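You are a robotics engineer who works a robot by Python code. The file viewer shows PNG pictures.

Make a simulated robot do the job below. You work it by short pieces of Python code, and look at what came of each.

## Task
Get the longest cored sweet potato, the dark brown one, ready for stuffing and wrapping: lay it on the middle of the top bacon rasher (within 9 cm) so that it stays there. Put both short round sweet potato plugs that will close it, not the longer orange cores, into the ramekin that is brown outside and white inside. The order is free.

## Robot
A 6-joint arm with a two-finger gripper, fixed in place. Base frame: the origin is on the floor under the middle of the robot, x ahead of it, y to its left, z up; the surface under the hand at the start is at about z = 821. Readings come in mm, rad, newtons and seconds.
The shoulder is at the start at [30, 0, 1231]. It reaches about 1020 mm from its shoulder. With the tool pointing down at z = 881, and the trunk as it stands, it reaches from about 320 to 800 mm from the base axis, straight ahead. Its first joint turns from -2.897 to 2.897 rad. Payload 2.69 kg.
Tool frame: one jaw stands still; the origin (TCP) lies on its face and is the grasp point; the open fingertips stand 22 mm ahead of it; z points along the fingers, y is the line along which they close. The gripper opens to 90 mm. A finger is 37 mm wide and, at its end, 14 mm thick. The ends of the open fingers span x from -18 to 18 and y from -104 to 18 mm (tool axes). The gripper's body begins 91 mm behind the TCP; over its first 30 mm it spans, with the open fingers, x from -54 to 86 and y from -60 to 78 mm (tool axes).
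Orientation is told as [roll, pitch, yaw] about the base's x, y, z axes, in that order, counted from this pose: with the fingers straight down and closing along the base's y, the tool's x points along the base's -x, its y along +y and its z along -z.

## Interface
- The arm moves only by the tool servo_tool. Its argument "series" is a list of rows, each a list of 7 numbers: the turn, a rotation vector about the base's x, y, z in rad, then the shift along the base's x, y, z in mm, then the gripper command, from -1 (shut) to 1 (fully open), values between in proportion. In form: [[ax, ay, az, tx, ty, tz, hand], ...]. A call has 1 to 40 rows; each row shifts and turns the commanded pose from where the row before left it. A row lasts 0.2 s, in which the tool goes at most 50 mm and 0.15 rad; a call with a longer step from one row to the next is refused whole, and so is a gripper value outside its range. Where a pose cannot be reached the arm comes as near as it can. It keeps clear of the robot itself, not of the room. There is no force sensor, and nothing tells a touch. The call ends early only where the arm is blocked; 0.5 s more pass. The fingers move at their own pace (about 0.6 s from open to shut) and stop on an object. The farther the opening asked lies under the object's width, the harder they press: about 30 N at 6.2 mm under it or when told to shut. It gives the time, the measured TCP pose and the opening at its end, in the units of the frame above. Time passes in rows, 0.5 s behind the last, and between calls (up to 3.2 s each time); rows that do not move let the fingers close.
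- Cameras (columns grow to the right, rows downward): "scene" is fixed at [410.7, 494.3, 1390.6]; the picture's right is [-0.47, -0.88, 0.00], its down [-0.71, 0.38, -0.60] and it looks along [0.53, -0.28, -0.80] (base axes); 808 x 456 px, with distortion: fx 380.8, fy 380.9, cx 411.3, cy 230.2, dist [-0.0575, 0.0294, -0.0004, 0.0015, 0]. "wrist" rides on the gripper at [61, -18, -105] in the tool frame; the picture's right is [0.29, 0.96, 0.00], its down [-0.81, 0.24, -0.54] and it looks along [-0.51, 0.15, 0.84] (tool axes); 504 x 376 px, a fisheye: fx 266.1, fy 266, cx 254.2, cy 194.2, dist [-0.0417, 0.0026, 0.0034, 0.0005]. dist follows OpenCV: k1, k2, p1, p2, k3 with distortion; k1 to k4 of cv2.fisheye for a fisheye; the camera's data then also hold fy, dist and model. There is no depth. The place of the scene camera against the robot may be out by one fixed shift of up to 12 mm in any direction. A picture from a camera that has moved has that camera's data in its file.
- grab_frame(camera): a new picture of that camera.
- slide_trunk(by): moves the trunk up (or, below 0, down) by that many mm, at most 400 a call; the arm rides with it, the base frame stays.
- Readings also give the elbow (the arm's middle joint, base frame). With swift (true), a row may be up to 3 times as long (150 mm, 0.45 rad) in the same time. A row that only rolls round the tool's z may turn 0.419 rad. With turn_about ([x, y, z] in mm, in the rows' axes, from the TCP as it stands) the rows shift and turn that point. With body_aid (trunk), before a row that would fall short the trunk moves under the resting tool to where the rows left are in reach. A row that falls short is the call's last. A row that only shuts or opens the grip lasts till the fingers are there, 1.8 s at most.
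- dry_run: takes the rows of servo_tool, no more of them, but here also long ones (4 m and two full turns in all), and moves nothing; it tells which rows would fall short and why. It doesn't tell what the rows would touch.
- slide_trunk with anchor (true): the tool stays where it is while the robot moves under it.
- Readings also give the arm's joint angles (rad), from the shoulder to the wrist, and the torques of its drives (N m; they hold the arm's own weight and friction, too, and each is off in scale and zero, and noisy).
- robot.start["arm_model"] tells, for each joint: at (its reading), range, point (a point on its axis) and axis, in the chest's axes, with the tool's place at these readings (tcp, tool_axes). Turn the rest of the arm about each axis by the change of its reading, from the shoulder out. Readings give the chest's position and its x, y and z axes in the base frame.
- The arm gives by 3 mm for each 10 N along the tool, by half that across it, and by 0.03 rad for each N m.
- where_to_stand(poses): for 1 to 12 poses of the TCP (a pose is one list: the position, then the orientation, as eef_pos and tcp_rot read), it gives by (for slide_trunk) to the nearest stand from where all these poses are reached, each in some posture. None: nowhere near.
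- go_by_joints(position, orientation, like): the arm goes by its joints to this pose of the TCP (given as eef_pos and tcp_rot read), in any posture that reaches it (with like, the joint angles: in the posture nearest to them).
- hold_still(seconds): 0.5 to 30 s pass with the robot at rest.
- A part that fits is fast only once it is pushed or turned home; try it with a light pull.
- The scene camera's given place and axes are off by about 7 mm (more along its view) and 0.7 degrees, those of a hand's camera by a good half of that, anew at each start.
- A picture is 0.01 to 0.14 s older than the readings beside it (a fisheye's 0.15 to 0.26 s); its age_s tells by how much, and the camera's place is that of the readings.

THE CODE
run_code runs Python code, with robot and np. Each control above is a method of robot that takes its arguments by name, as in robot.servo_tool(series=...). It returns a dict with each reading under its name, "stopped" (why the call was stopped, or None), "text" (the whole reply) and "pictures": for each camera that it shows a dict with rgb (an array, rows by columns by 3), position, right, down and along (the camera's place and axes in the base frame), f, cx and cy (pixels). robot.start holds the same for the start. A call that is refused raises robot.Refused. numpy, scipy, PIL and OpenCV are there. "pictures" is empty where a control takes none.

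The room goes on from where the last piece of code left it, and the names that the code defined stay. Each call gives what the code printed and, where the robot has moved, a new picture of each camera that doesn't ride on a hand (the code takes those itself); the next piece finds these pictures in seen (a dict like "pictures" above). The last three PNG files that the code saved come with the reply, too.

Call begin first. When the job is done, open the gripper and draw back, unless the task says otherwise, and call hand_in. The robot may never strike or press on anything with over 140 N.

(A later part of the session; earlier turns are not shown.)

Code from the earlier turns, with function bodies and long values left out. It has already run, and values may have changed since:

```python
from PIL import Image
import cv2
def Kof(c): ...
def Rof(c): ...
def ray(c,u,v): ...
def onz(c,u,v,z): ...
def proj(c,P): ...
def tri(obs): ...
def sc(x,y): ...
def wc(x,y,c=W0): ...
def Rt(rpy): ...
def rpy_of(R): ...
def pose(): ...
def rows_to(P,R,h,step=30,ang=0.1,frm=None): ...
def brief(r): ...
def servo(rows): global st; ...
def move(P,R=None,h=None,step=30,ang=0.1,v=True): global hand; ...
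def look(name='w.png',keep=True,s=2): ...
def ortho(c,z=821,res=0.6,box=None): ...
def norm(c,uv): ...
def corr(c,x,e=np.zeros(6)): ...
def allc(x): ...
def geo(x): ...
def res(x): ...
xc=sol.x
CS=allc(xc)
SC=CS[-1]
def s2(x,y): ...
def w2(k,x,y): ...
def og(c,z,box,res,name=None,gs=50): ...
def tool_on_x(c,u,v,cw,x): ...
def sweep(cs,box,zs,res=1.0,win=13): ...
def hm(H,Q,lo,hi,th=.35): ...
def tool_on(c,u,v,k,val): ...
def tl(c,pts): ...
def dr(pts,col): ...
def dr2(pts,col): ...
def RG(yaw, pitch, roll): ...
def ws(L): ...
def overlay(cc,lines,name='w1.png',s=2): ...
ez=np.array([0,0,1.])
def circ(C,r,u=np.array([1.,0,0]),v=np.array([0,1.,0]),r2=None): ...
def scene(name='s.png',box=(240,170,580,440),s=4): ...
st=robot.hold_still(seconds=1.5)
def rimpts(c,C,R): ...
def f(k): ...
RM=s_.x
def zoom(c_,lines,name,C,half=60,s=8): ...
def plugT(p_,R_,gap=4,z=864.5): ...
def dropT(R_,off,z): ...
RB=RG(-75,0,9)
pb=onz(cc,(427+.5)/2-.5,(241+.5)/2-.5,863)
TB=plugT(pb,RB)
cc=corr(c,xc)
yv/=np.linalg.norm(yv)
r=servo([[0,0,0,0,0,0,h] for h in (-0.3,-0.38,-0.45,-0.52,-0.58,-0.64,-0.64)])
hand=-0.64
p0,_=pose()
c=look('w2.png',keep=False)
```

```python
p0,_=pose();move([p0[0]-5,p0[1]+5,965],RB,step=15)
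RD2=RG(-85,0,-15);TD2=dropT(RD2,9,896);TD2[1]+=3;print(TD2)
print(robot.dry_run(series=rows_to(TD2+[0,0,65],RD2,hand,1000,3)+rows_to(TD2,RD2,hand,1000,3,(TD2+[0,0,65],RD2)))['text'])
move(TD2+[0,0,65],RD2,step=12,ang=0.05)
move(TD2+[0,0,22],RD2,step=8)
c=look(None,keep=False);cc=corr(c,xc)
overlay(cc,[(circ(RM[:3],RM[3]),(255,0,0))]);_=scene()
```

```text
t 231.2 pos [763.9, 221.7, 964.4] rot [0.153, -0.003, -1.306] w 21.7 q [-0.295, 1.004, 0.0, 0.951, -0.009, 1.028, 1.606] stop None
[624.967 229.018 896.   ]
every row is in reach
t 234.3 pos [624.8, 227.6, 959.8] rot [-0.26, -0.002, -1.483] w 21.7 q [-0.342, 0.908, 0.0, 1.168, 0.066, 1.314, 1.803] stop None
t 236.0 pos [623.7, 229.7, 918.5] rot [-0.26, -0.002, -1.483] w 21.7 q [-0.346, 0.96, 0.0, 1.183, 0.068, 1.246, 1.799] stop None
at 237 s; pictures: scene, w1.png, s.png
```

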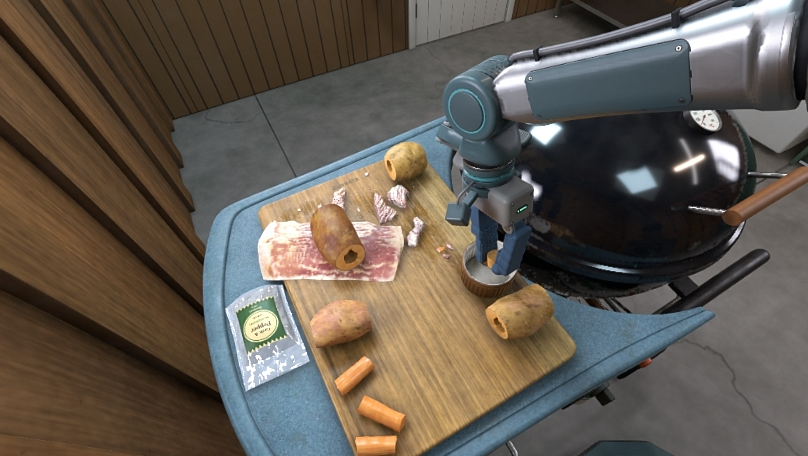

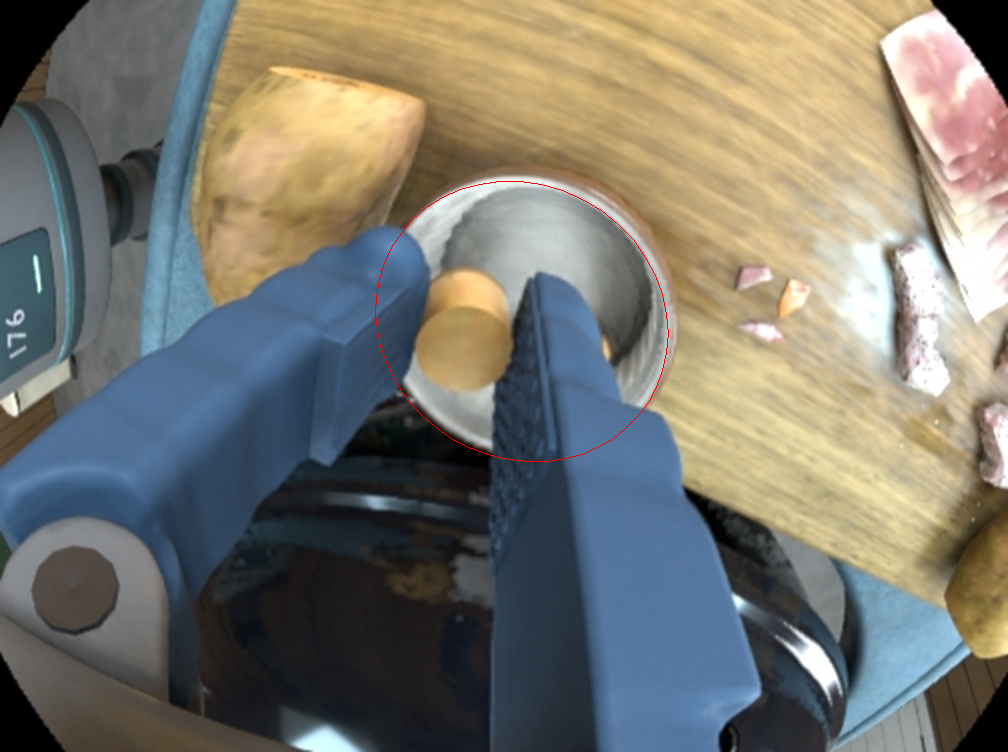

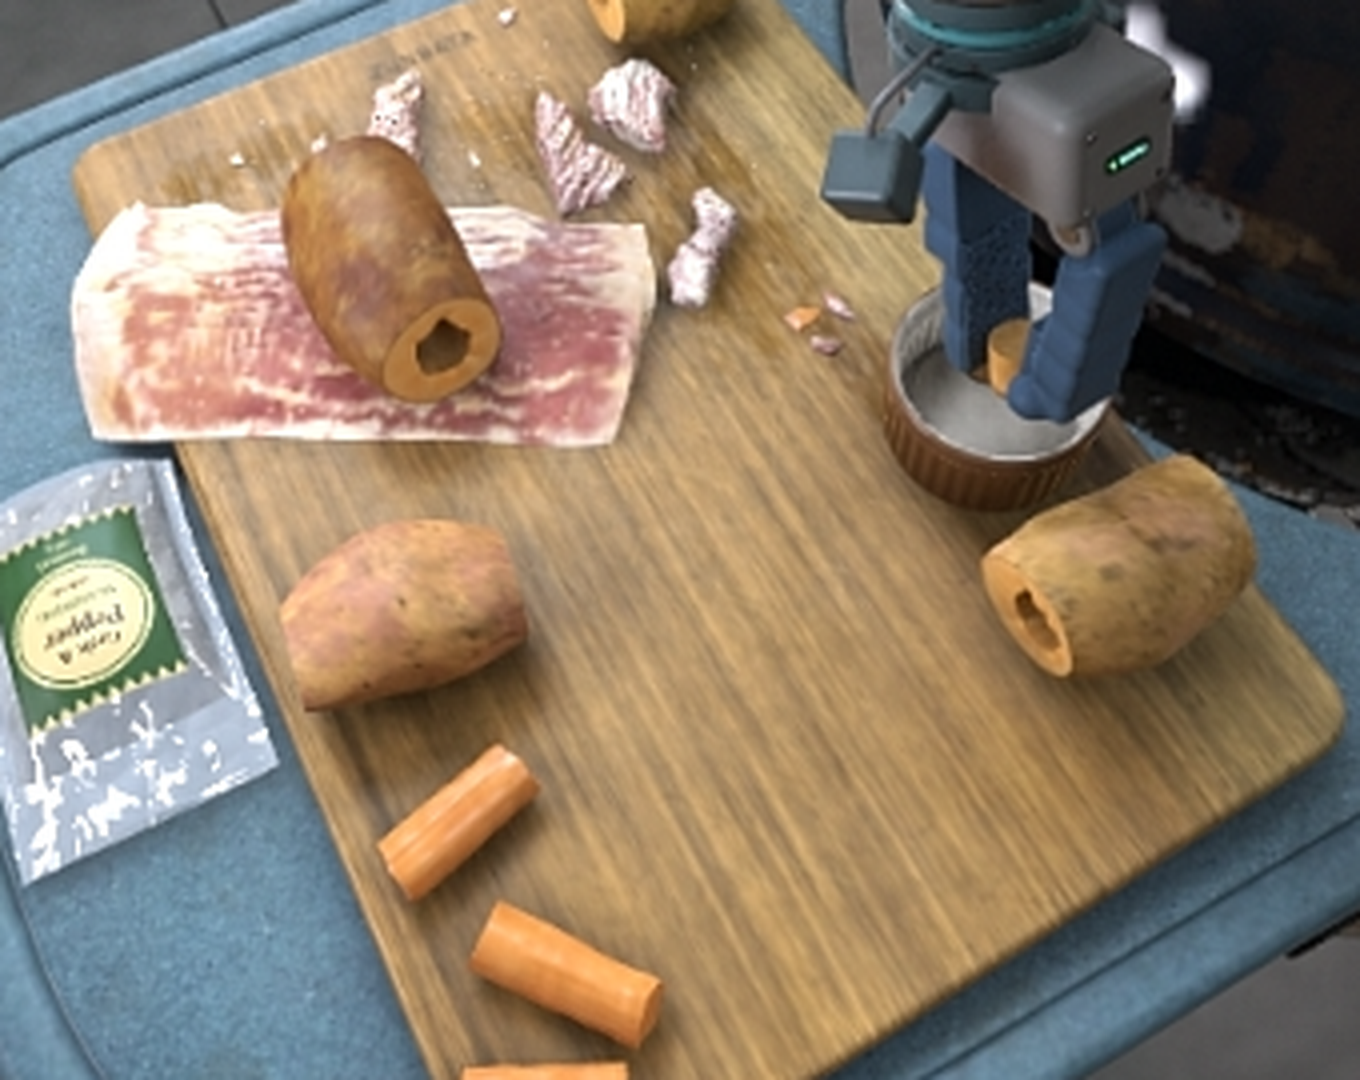

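```python
move(TD2+[0,0,8],RD2,step=5);print(st['joint torques'])
move(TD2+[0,0,0.5],RD2,step=3);print(st['joint torques'])
r=servo([[0,0,0,0,0,0,h] for h in (-0.52,-0.44,-0.36,-0.36,-0.36)]);hand=-0.36;brief(r)
c=look('w1.png',keep=False)
p0,_=pose();move(p0+[0,0,70],RD2,step=10)
c=look('w2.png',keep=False);_=scene()
```

```text
t 241.6 pos [625.6, 227.7, 904.3] rot [-0.26, -0.001, -1.483] w 21.7 q [-0.342, 0.983, 0.0, 1.182, 0.068, 1.227, 1.796] stop None
[2.02, -31.6, 0.93, -6.27, 0.14, 0.08, 0.11]
t 242.8 pos [623.4, 229.8, 896.5] rot [-0.267, 0.005, -1.493] w 21.7 q [-0.342, 0.995, 0.0, 1.178, 0.077, 1.223, 1.799] stop None
[0.85, -31.11, 0.54, -6.31, 0.02, 0.14, 0.12]
t 244.3 pos [623.7, 230.6, 896.1] rot [-0.268, 0.005, -1.493] w 28.6 q [-0.342, 0.997, 0.0, 1.175, 0.077, 1.225, 1.799] stop None
t 247.1 pos [622.7, 228.3, 966.0] rot [-0.261, -0.002, -1.483] w 28.6 q [-0.344, 0.902, 0.0, 1.161, 0.066, 1.328, 1.805] stop None
at 248 s; pictures: scene, w1.png, w2.png, s.png
```

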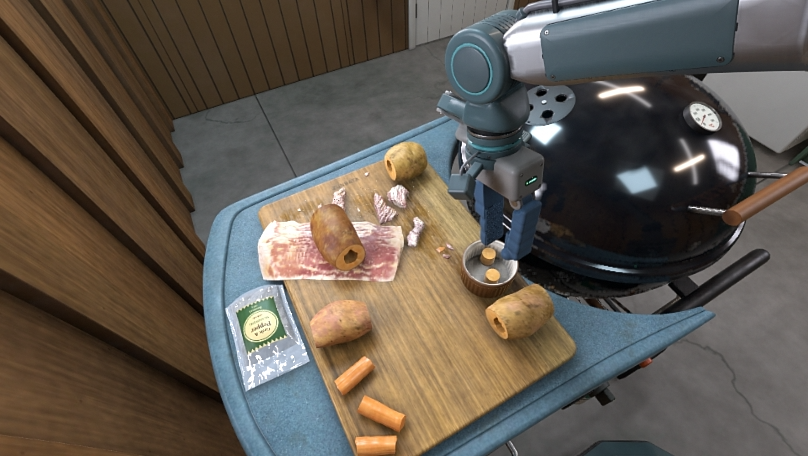

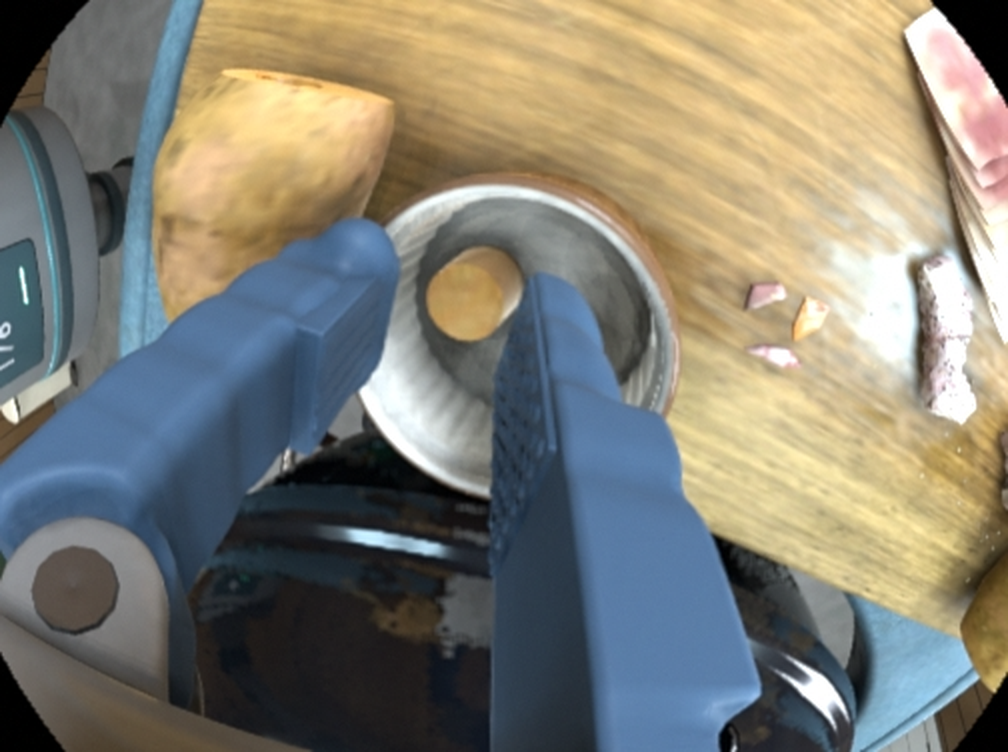

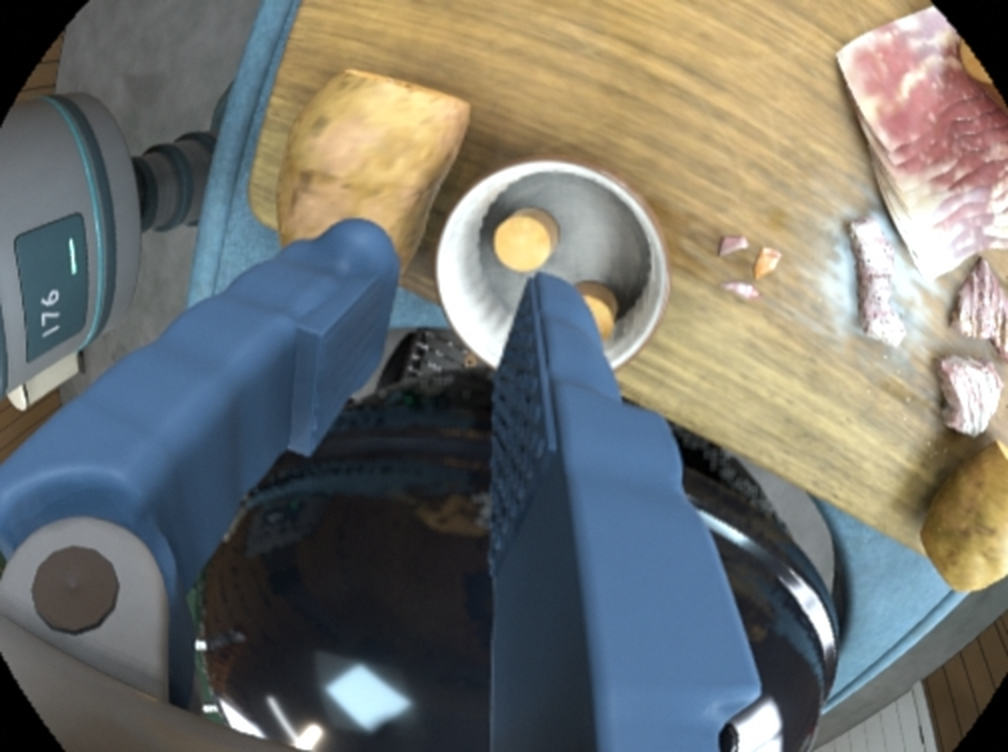

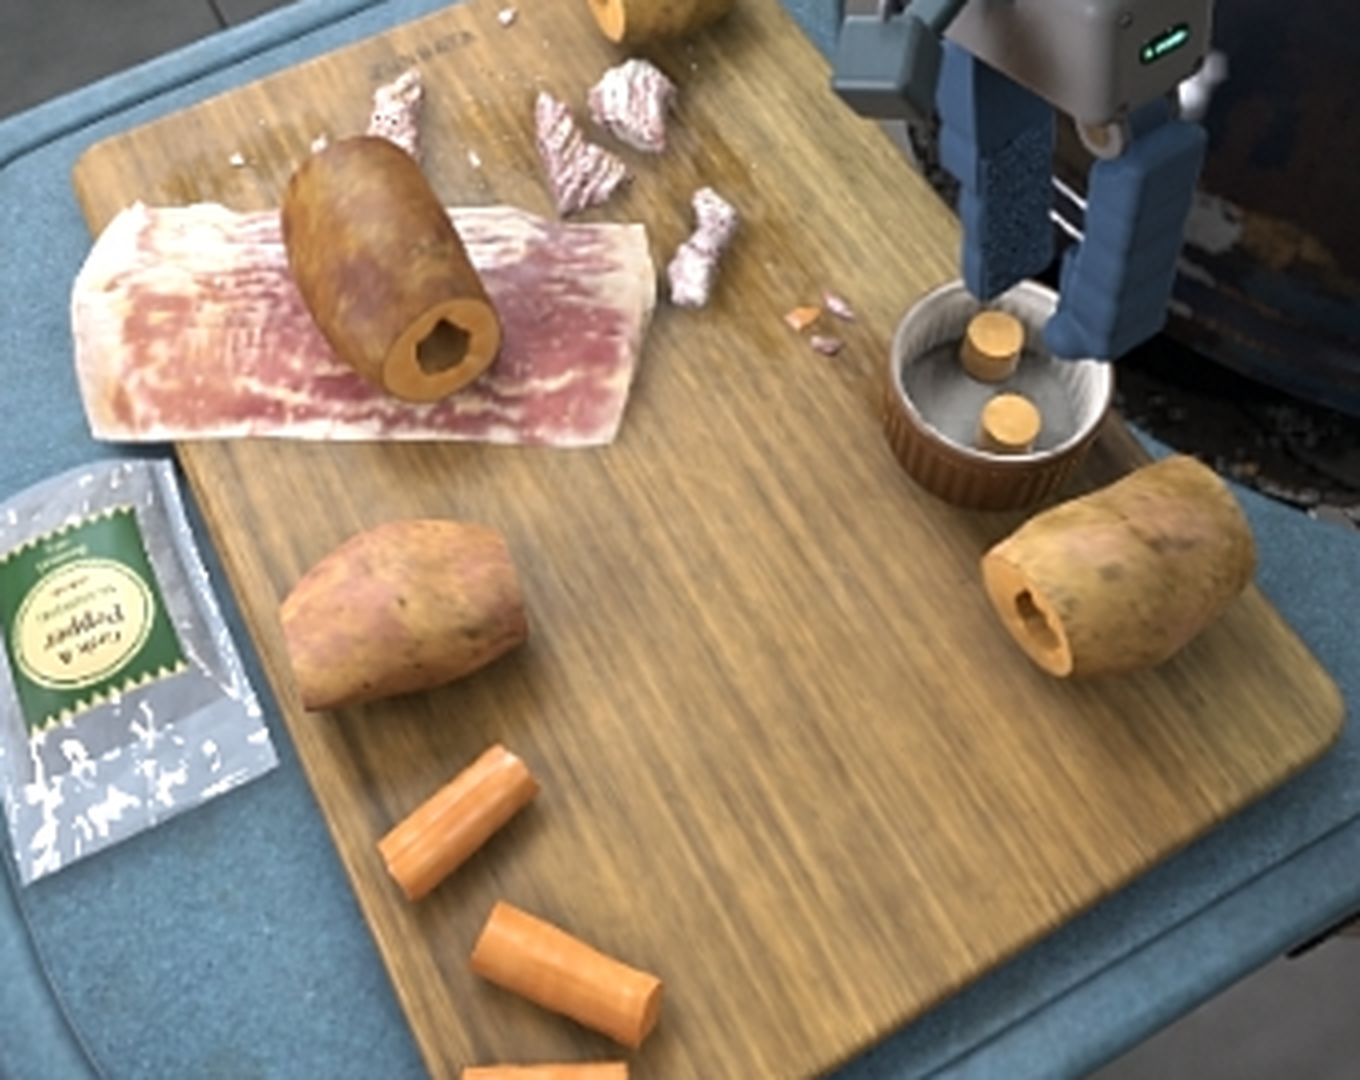

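```python
move([640,270,1010],RG(-20,0,0),h=1,step=20,ang=0.1)
move([710,335,960],RG(55,15,0),step=15,ang=0.1)
c=look('w1.png',keep=False);cc=corr(c,xc)
og(cc,853,(660,900,280,560),0.25,'o1.png',40)
move([770,375,965],RG(55,20,0),step=15,ang=0.1)
c=look('w2.png',keep=False);cc2=corr(c,xc)
```

```text
t 254.5 pos [642.0, 272.4, 1011.3] rot [0.0, 0.0, -0.341] w 90.0 q [-0.419, 0.777, 0.0, 1.255, -0.002, 1.108, 0.761] stop None
t 258.0 pos [710.3, 334.5, 958.2] rot [0.005, -0.256, 0.952] w 90.0 q [-0.415, 0.941, 0.0, 1.107, 0.175, 0.88, -0.635] stop None
t 262.0 pos [770.6, 374.0, 966.2] rot [-0.002, -0.354, 0.963] w 90.0 q [-0.419, 1.121, 0.0, 0.738, 0.215, 0.979, -0.637] stop None
at 262 s; pictures: scene, w1.png, o1.png, w2.png
```

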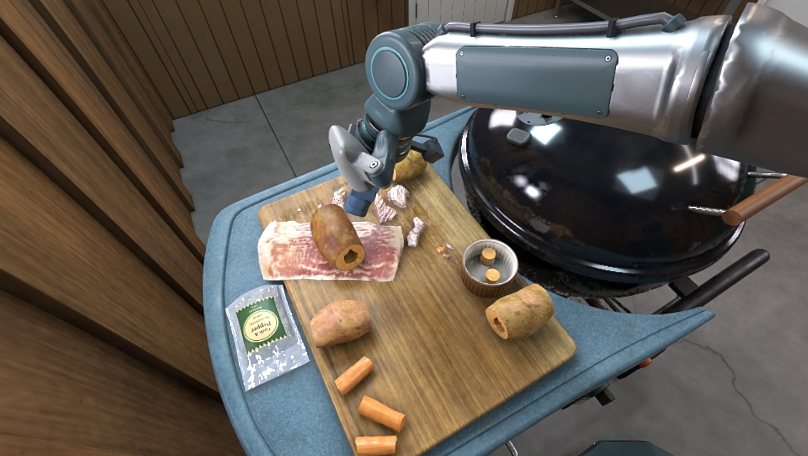

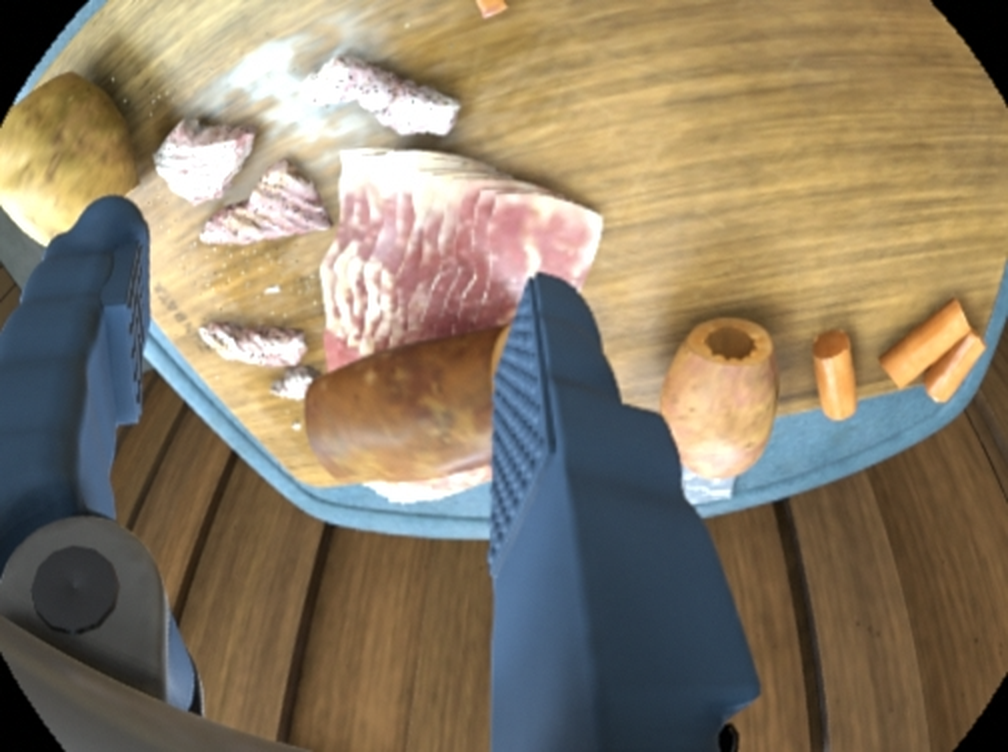

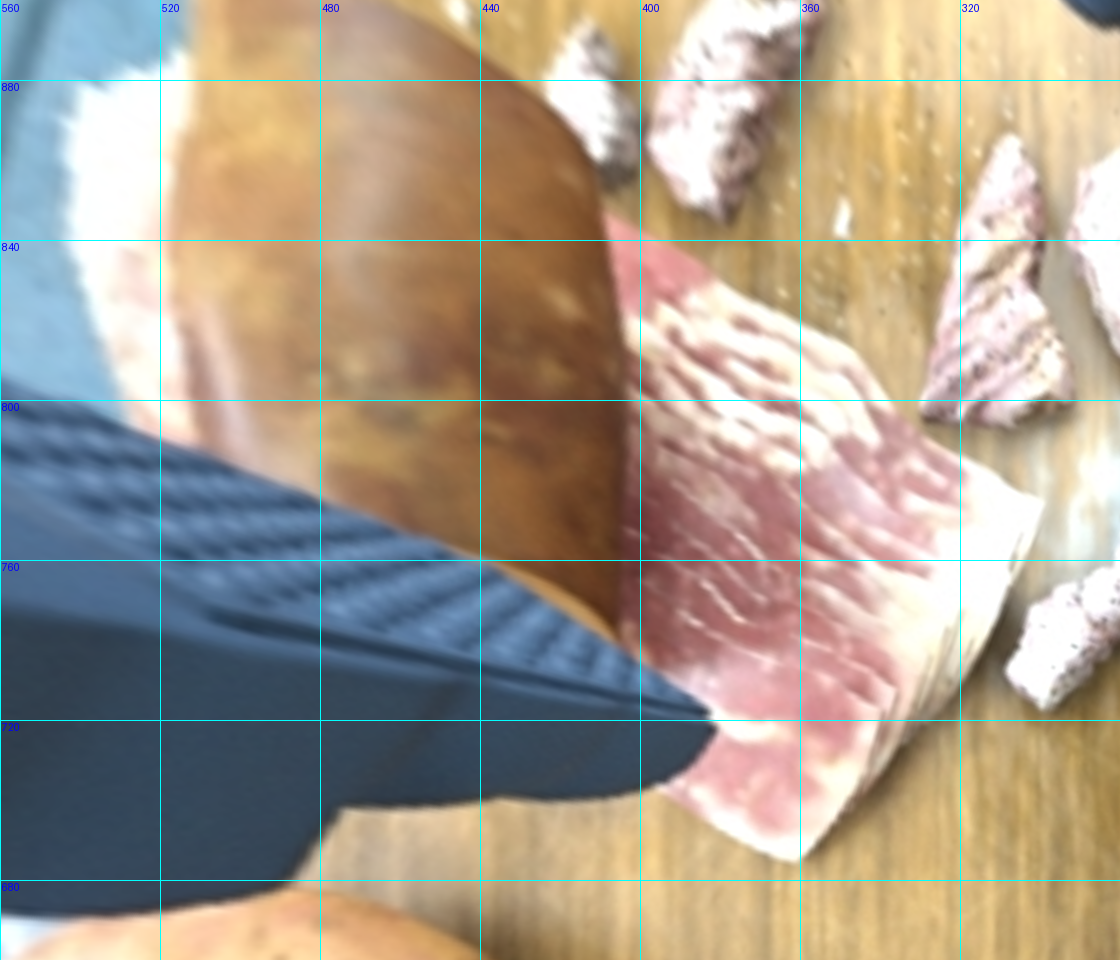

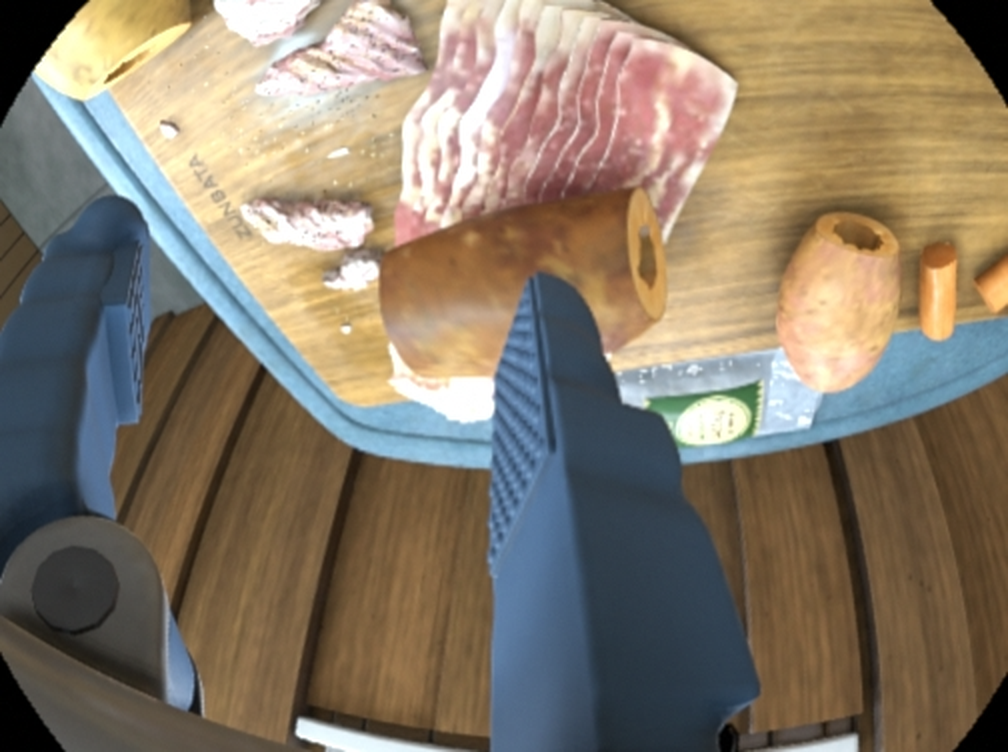

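```python
va,vb=cc,cc2
move([735,400,965],RG(55,15,0),step=12,ang=0.1);vc=corr(look('w1.png',keep=False),xc)
move([790,480,975],RG(40,22,0),step=12,ang=0.1);vd=corr(look('w2.png',keep=False),xc)
B0=np.array([785,430.]);bs=np.array([np.cos(1.06),np.sin(1.06)]);bt=np.array([bs[1],-bs[0]])
def st_(p_): d=np.array(p_[:2])-B0;return np.array([d@bs,d@bt])
for q in[(640,40),(620,70),(620,110),(612,150),(596,185)]: print('top edge',st_(onz(vb,q[0]/2-.25,q[1]/2-.25,854)))
for q in[(737,85),(720,130),(690,195),(668,240)]: print('near edge',st_(onz(vb,q[0]/2-.25,q[1]/2-.25,845)))
box=(660,900,280,580)
H3,Q3=sweep([va,vb,vc,vd],box,np.arange(836,866,.5),res=1.0,win=9)
a=cv2.resize(hm(H3,Q3,840,860,.3),None,fx=2.5,fy=2.5,interpolation=cv2.INTER_NEAREST)
b=np.array(og(vc,853,box,.4))
Image.fromarray(np.hstack([a,b[:a.shape[0],:a.shape[1]]])).save('h1.png')
print(list(range(-65,50,5)))
for s in (-90,-75,-60,60,75,90):
    print(s,[float(H3[int(900-q[0]),int(580-q[1])]) for q in [B0+bs*s+bt*t for t in range(-65,50,5)]])
```

```text
t 266.9 pos [735.5, 400.4, 964.8] rot [0.001, -0.263, 0.958] w 90.0 q [-0.482, 1.105, 0.0, 0.757, 0.138, 1.044, -0.532] stop None
t 269.4 pos [764.0, 442.4, 971.0] rot [-0.006, -0.322, 0.83] w 90.0 q [-0.517, 1.356, 0.0, 0.222, 0.096, 1.25, -0.326] stop None
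top edge [-110.501  -12.907]
top edge [-96.573  -9.426]
top edge [-80.558 -14.014]
top edge [-62.811 -16.04 ]
top edge [-45.267 -14.506]
near edge [-104.567  -55.925]
near edge [-82.926 -56.864]
near edge [-48.766 -56.555]
near edge [-22.651 -56.105]
[-65, -60, -55, -50, -45, -40, -35, -30, -25, -20, -15, -10, -5, 0, 5, 10, 15, 20, 25, 30, 35, 40, 45]
-90 [843.0, 846.5, 847.5, 848.0, 846.0, 846.0, 861.0, 861.0, 865.0, 852.0, 854.5, 855.0, 858.5, 857.5, 858.0, 858.0, 856.5, 855.0, 854.0, 839.0, 836.0, 844.5, 844.5]
-75 [841.0, 844.0, 846.5, 848.5, 855.5, 852.5, 854.5, 854.5, 855.5, 858.0, 855.0, 855.5, 856.0, 858.5, 862.0, 855.5, 857.5, 859.0, 853.0, 836.0, 836.0, 839.0, 865.5]
-60 [840.0, 845.0, 846.5, 847.5, 847.5, 848.5, 852.0, 852.5, 855.0, 860.5, 856.0, 856.0, 855.0, 855.5, 855.0, 853.5, 856.0, 856.0, 855.0, 855.0, 852.5, 847.5, 836.0]
60 [840.5, 836.0, 836.0, 836.0, 836.0, 836.0, 836.0, 836.0, 840.5, 862.5, 862.0, 865.5, 855.5, 839.0, 842.0, 850.5, 864.0, 861.0, 843.0, 844.0, 864.0, 855.5, 853.5]
75 [836.0, 836.0, 836.0, 836.0, 836.0, 836.0, 836.0, 836.0, 865.0, 851.5, 865.5, 865.0, 839.5, 852.5, 852.0, 849.0, 843.0, 850.5, 850.5, 848.5, 865.5, 865.5, 864.0]
90 [836.0, 836.0, 836.0, 836.0, 836.0, 836.0, 836.0, 836.0, 857.0, 860.5, 863.5, 865.5, 840.5, 842.5, 843.5, 840.5, 836.0, 839.0, 859.0, 861.0, 863.5, 865.5, 865.5]
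at 270 s; pictures: scene, w1.png, w2.png, h1.png
```

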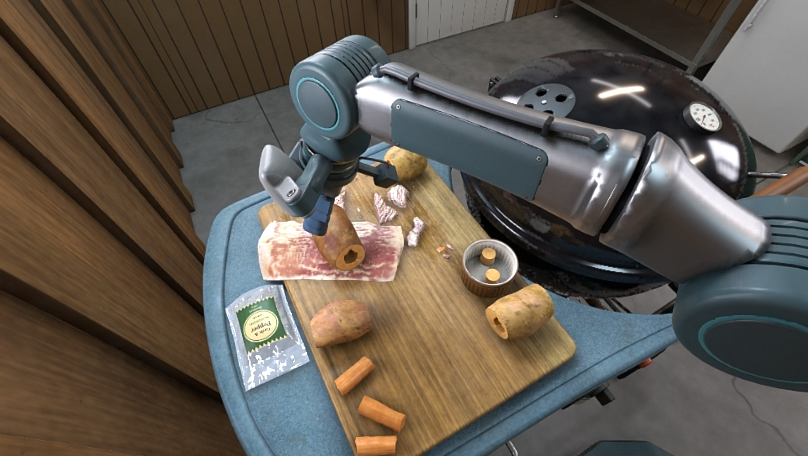

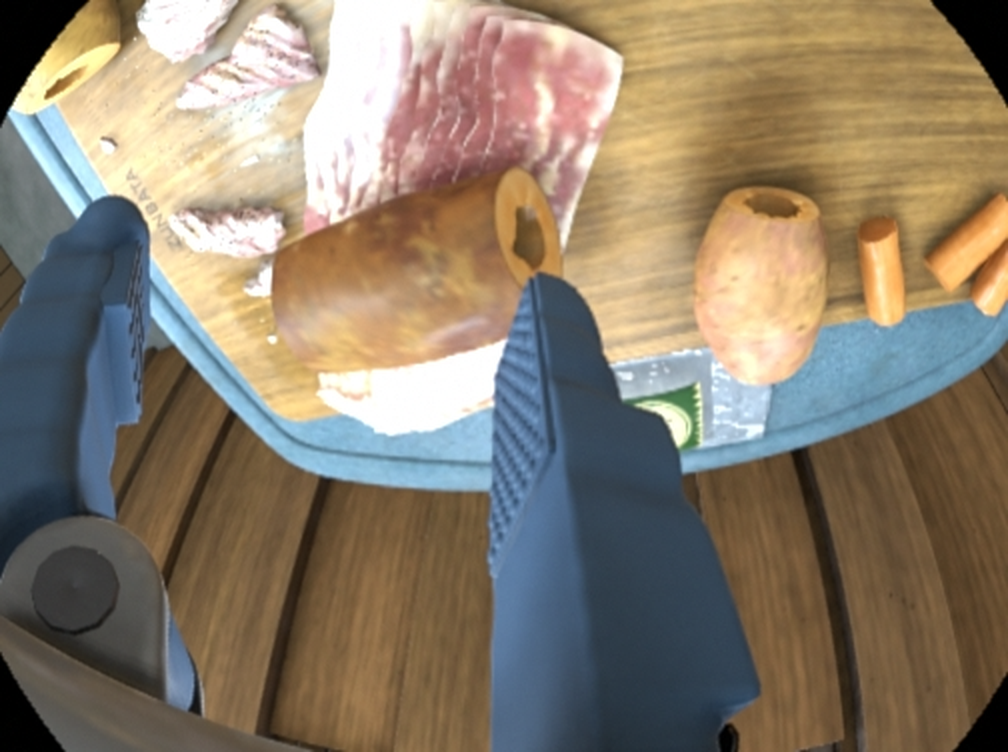

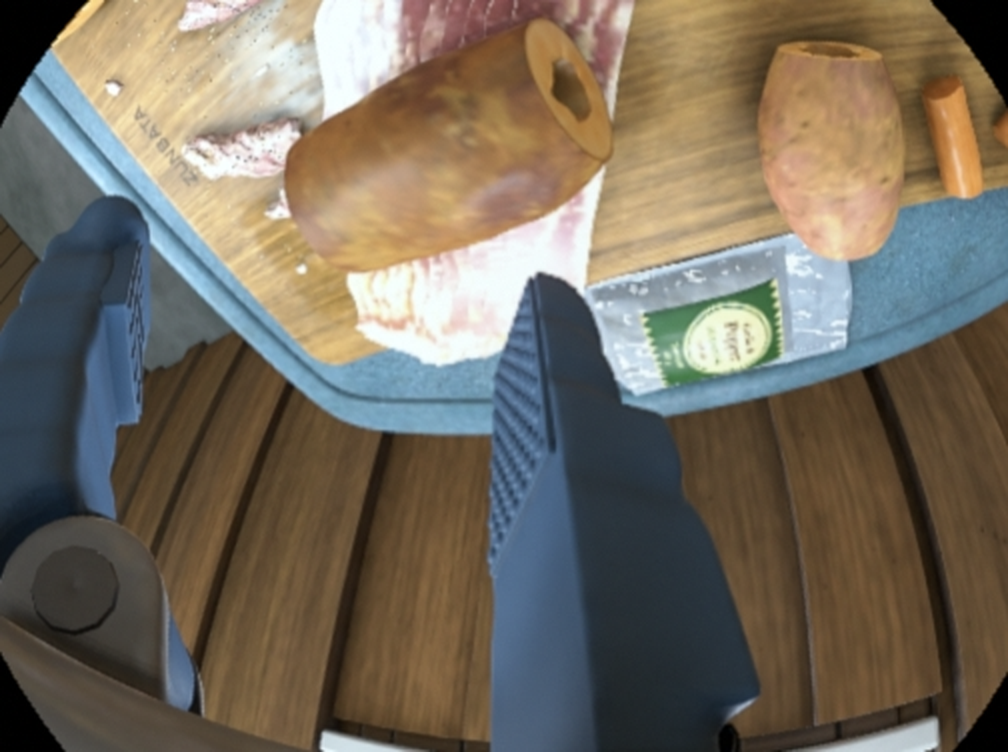

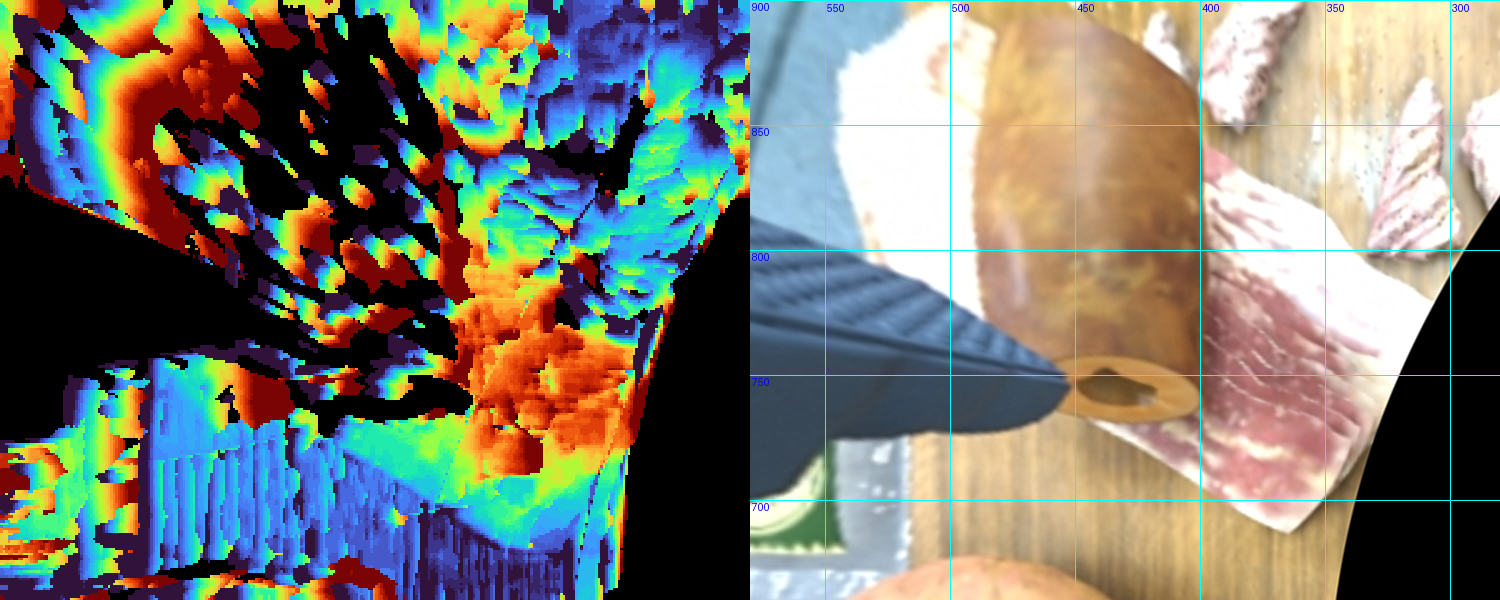

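```python
move([720,400,985],RG(20,25,0),step=12,ang=0.05)
h_=lambda c_,x,y:(c_,x/2-.25,y/2-.25)
hole,e=tri([h_(vc,527,232),h_(vd,568,88),h_(vb,647,258),(SC,240+443/4-.375,170+347/4-.375)]);print(hole,e,st_(hole))
ve=corr(look(None,keep=False),xc)
bx=(700,870,350,490)
sc_=scene(name='s.png')
ims=[og(c_,884,bx,0.3,None,20) for c_ in (vd,vc,sc_)]
im=Image.new('RGB',(sum(i.width for i in ims),ims[0].height));x=0
for i in ims: im.paste(i,(x,0));x+=i.width
im.save('o1.png')
H4,Q4=sweep([CS[k] for k in (1,2,3,4,5,7,6)],(610,700,420,530),np.arange(850,920,1.),win=11)
print(np.percentile(H4[Q4>.5],[50,75,90,97]));print(H4[20:70:8,20:90:10])
```

```text
t 275.6 pos [719.4, 399.0, 983.2] rot [0.0, -0.438, 0.347] w 90.0 q [-0.552, 0.895, 0.0, 1.152, -0.136, 0.665, 0.293] stop None
[736.57  414.915 884.733] [1.5, 0.3, 1.4, 1.2] [-36.836 -34.874]
[888. 893. 896. 897.]
[[877. 858. 852. 880. 879. 873. 874.]
 [898. 899. 874. 882. 882. 886. 880.]
 [884. 887. 891. 893. 894. 890. 883.]
 [884. 890. 896. 895. 896. 894. 890.]
 [871. 884. 887. 895. 897. 895. 891.]
 [889. 892. 893. 897. 897. 894. 891.]
 [860. 865. 892. 896. 894. 892. 890.]]
at 276 s; pictures: scene, s.png, o1.png
```

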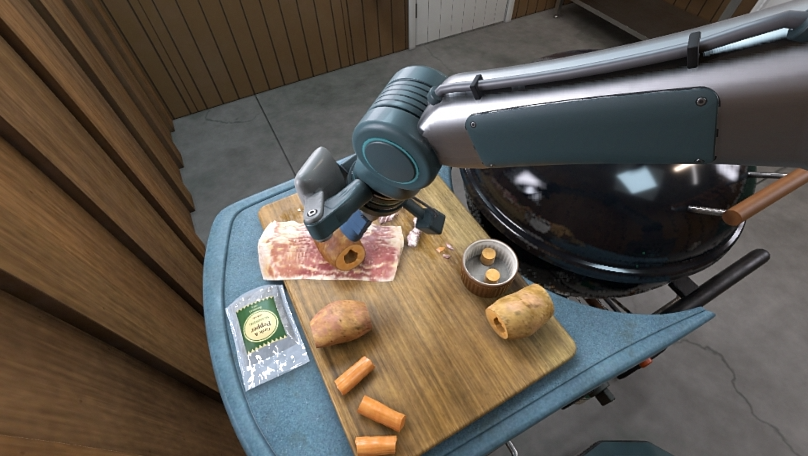

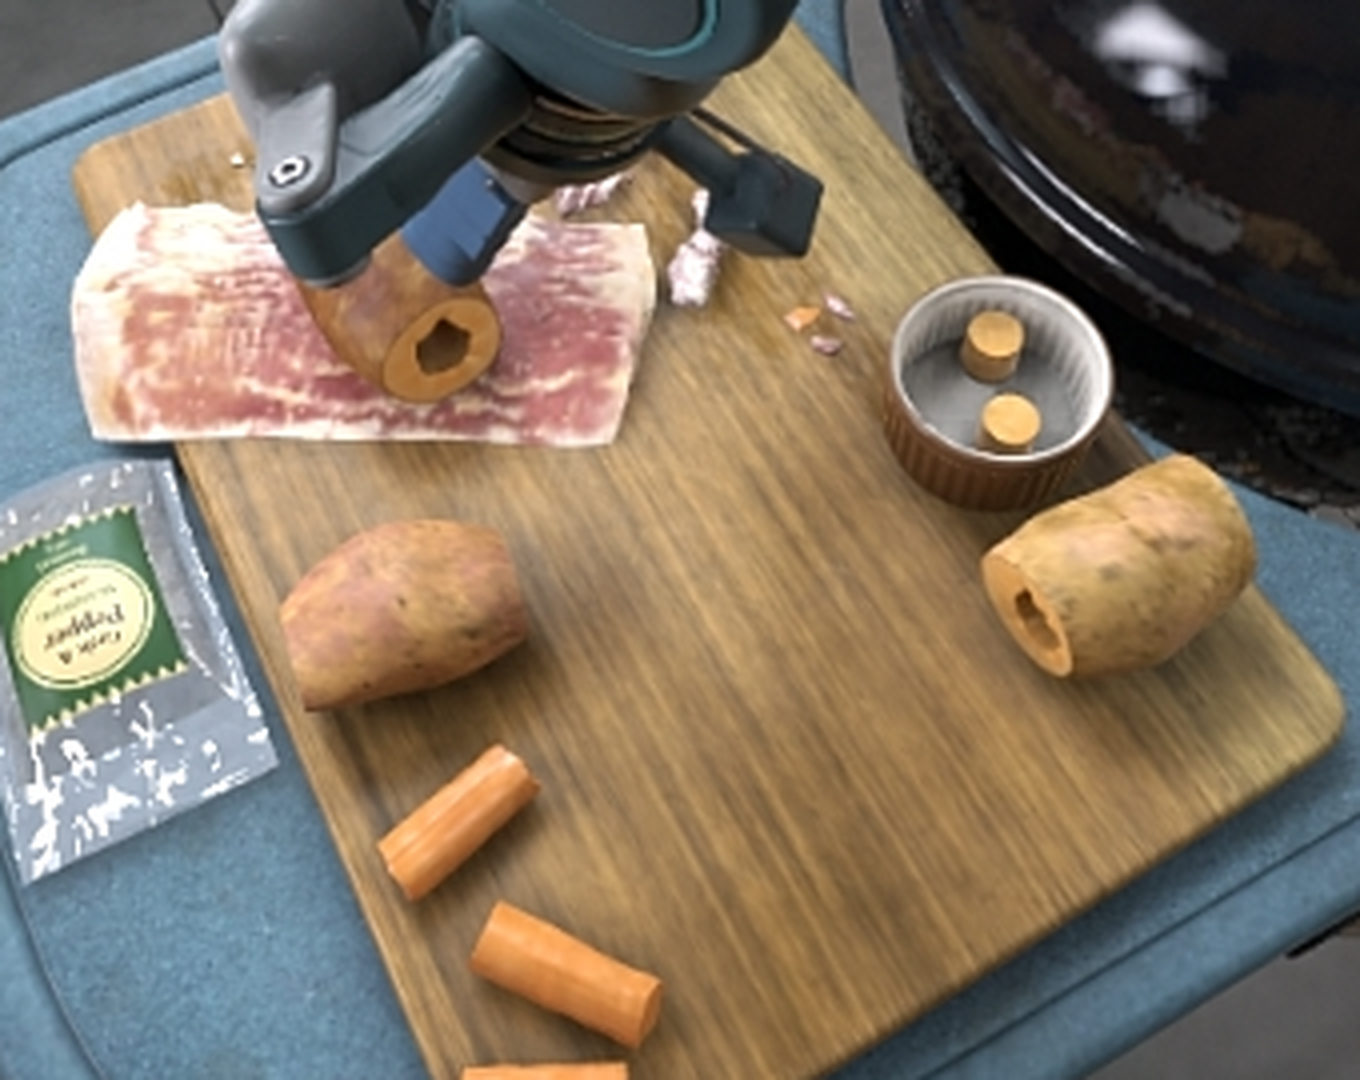

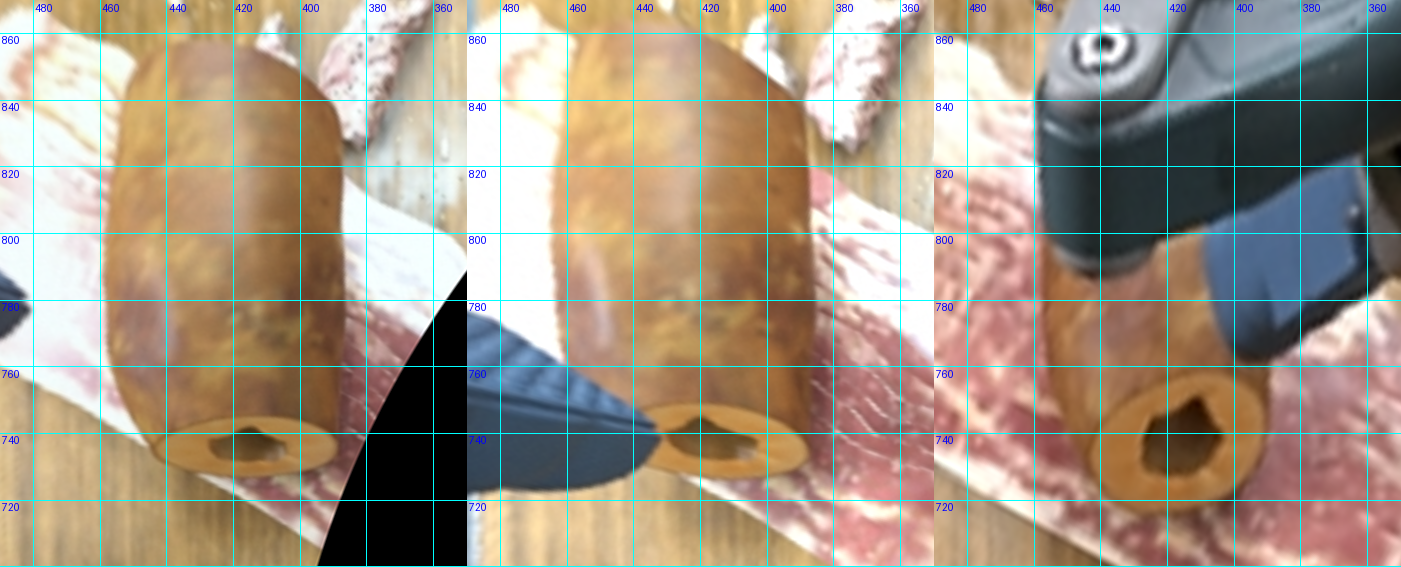

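```python
Rg2=RG(0,33,9);Tg2=np.array([783,422,884])+Rg2@np.array([0,41,5]);Tg2[2]=885
Cn=B0+bt*(-20)+bs*(-10);Rp2=RG(-22,37,9);Tp2=np.array([*Cn,884])+Rp2@np.array([0,35.5,5]);Tp2[2]=884.5
print(Tg2,Cn,Tp2)
seq=[(Tg2+[0,0,70],Rg2),(Tg2,Rg2),(Tg2+[0,0,25],Rg2),(Tp2+[0,0,25],Rp2),(Tp2,Rp2),(Tp2+[0,0,70],Rp2)]
rows=[];frm=pose()
for q in seq: rows+=rows_to(q[0],q[1],1,1000,3,frm);frm=q
t=robot.dry_run(series=rows)['text'];print(t)
if 'every row' in t:
    move(Tg2+[0,0,75],Rg2,step=12,ang=0.05)
    move(Tg2+[0,0,38],Rg2,step=8)
    c=look(None,keep=False);cc=corr(c,xc)
    overlay(cc,[(circ([783,422.5,884],35,np.array([0,1.,0]),ez,31),(0,255,0)),(circ(hole,10,np.array([0,1.,0]),ez),(255,0,0))])
```

```text
[782.196 463.277 885.   ] [762.664 431.054] [775.749 464.428 884.5  ]
every row is in reach
t 281.8 pos [779.8, 462.2, 961.6] rot [0.155, -0.572, 0.002] w 90.0 q [-0.6, 1.133, 0.0, 0.785, -0.284, 0.672, 0.728] stop None
t 283.5 pos [783.4, 464.3, 920.2] rot [0.156, -0.581, 0.0] w 90.0 q [-0.6, 1.189, 0.0, 0.782, -0.312, 0.613, 0.759] stop None
at 284 s; pictures: scene, w1.png
```

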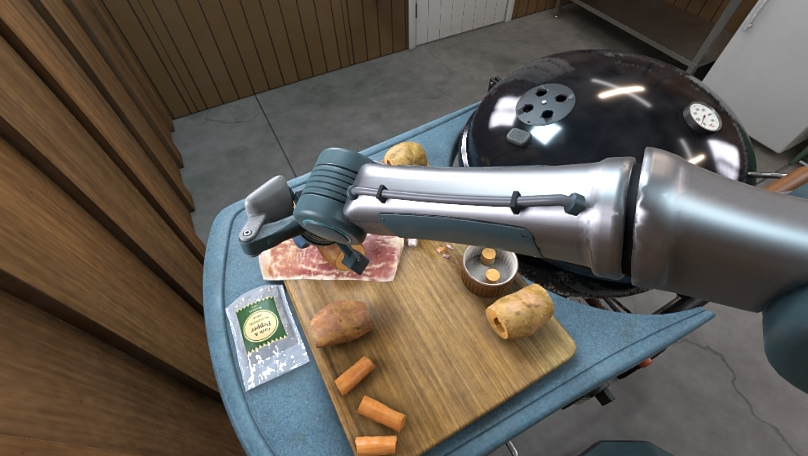

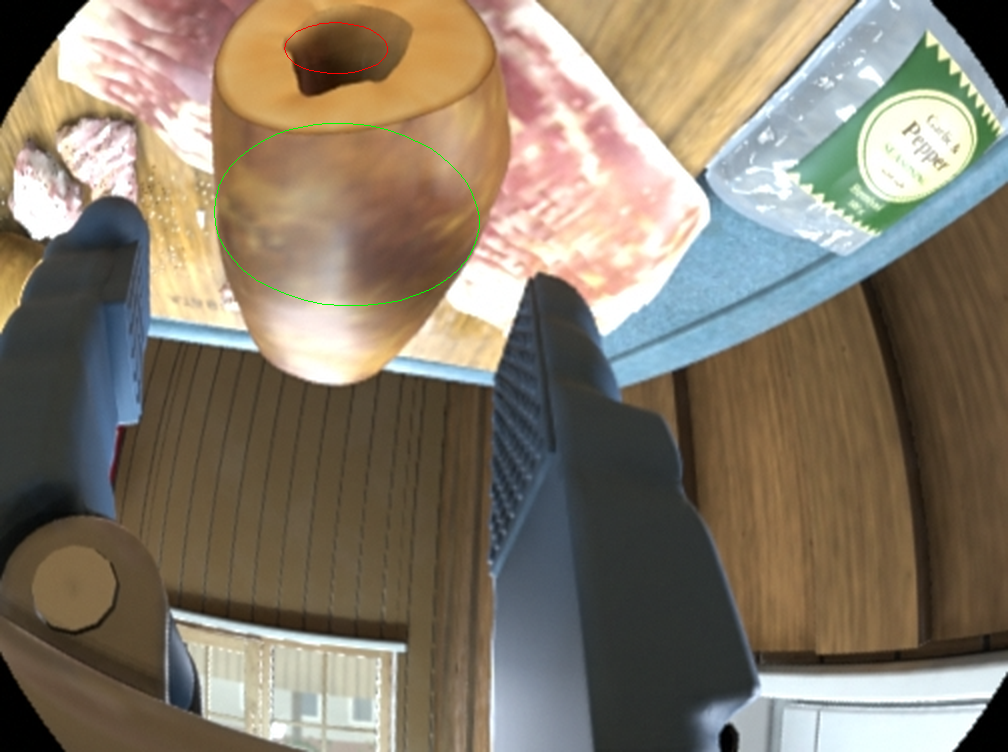

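```python
move(Tg2+[0,0,12],Rg2,step=6);print(st['joint torques'])
move(Tg2+[0,0,2],Rg2,step=3);print(st['joint torques'])
c=look('w1.png',keep=False)
p0,_=pose();dy=(458.5-p0[1])/3
r=servo([[0,0,0,0,float(dy),0,h] for h in (0.88,0.78,0.7)]+[[0,0,0,0,0,0,h] for h in (0.62,0.56,0.5,0.42,0.3,0.0,-1)]);hand=-1;brief(r);print(r['joint torques'])
Pg2,Rgm2=pose()
c=look('w2.png',keep=False)
move(Pg2+[0,0,22],Rg2,step=4);print(st['joint torques'])
c=look('w3.png',keep=False)
```

```text
t 288.5 pos [782.2, 461.7, 897.0] rot [0.161, -0.572, -0.002] w 90.0 q [-0.597, 1.215, 0.0, 0.792, -0.312, 0.583, 0.764] stop None
[1.52, -35.01, -0.39, -8.11, -0.33, -0.96, 0.0]
t 289.7 pos [781.9, 464.9, 887.8] rot [0.157, -0.58, 0.003] w 90.0 q [-0.602, 1.232, 0.0, 0.782, -0.333, 0.576, 0.782] stop None
[2.26, -34.62, 0.07, -7.91, -0.36, -1.05, 0.01]
t 294.0 pos [782.1, 458.4, 888.5] rot [0.156, -0.577, -0.001] w 72.3 q [-0.595, 1.215, 0.0, 0.815, -0.332, 0.557, 0.78] stop None
[1.76, -36.47, 0.54, -9.28, -0.36, -1.27, -0.12]
t 296.4 pos [780.9, 459.6, 911.8] rot [0.16, -0.576, -0.002] w 72.3 q [-0.595, 1.185, 0.0, 0.817, -0.316, 0.585, 0.763] stop None
[1.61, -35.99, 0.36, -9.55, -0.5, -1.19, -0.13]
at 297 s; pictures: scene, w1.png, w2.png, w3.png
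```

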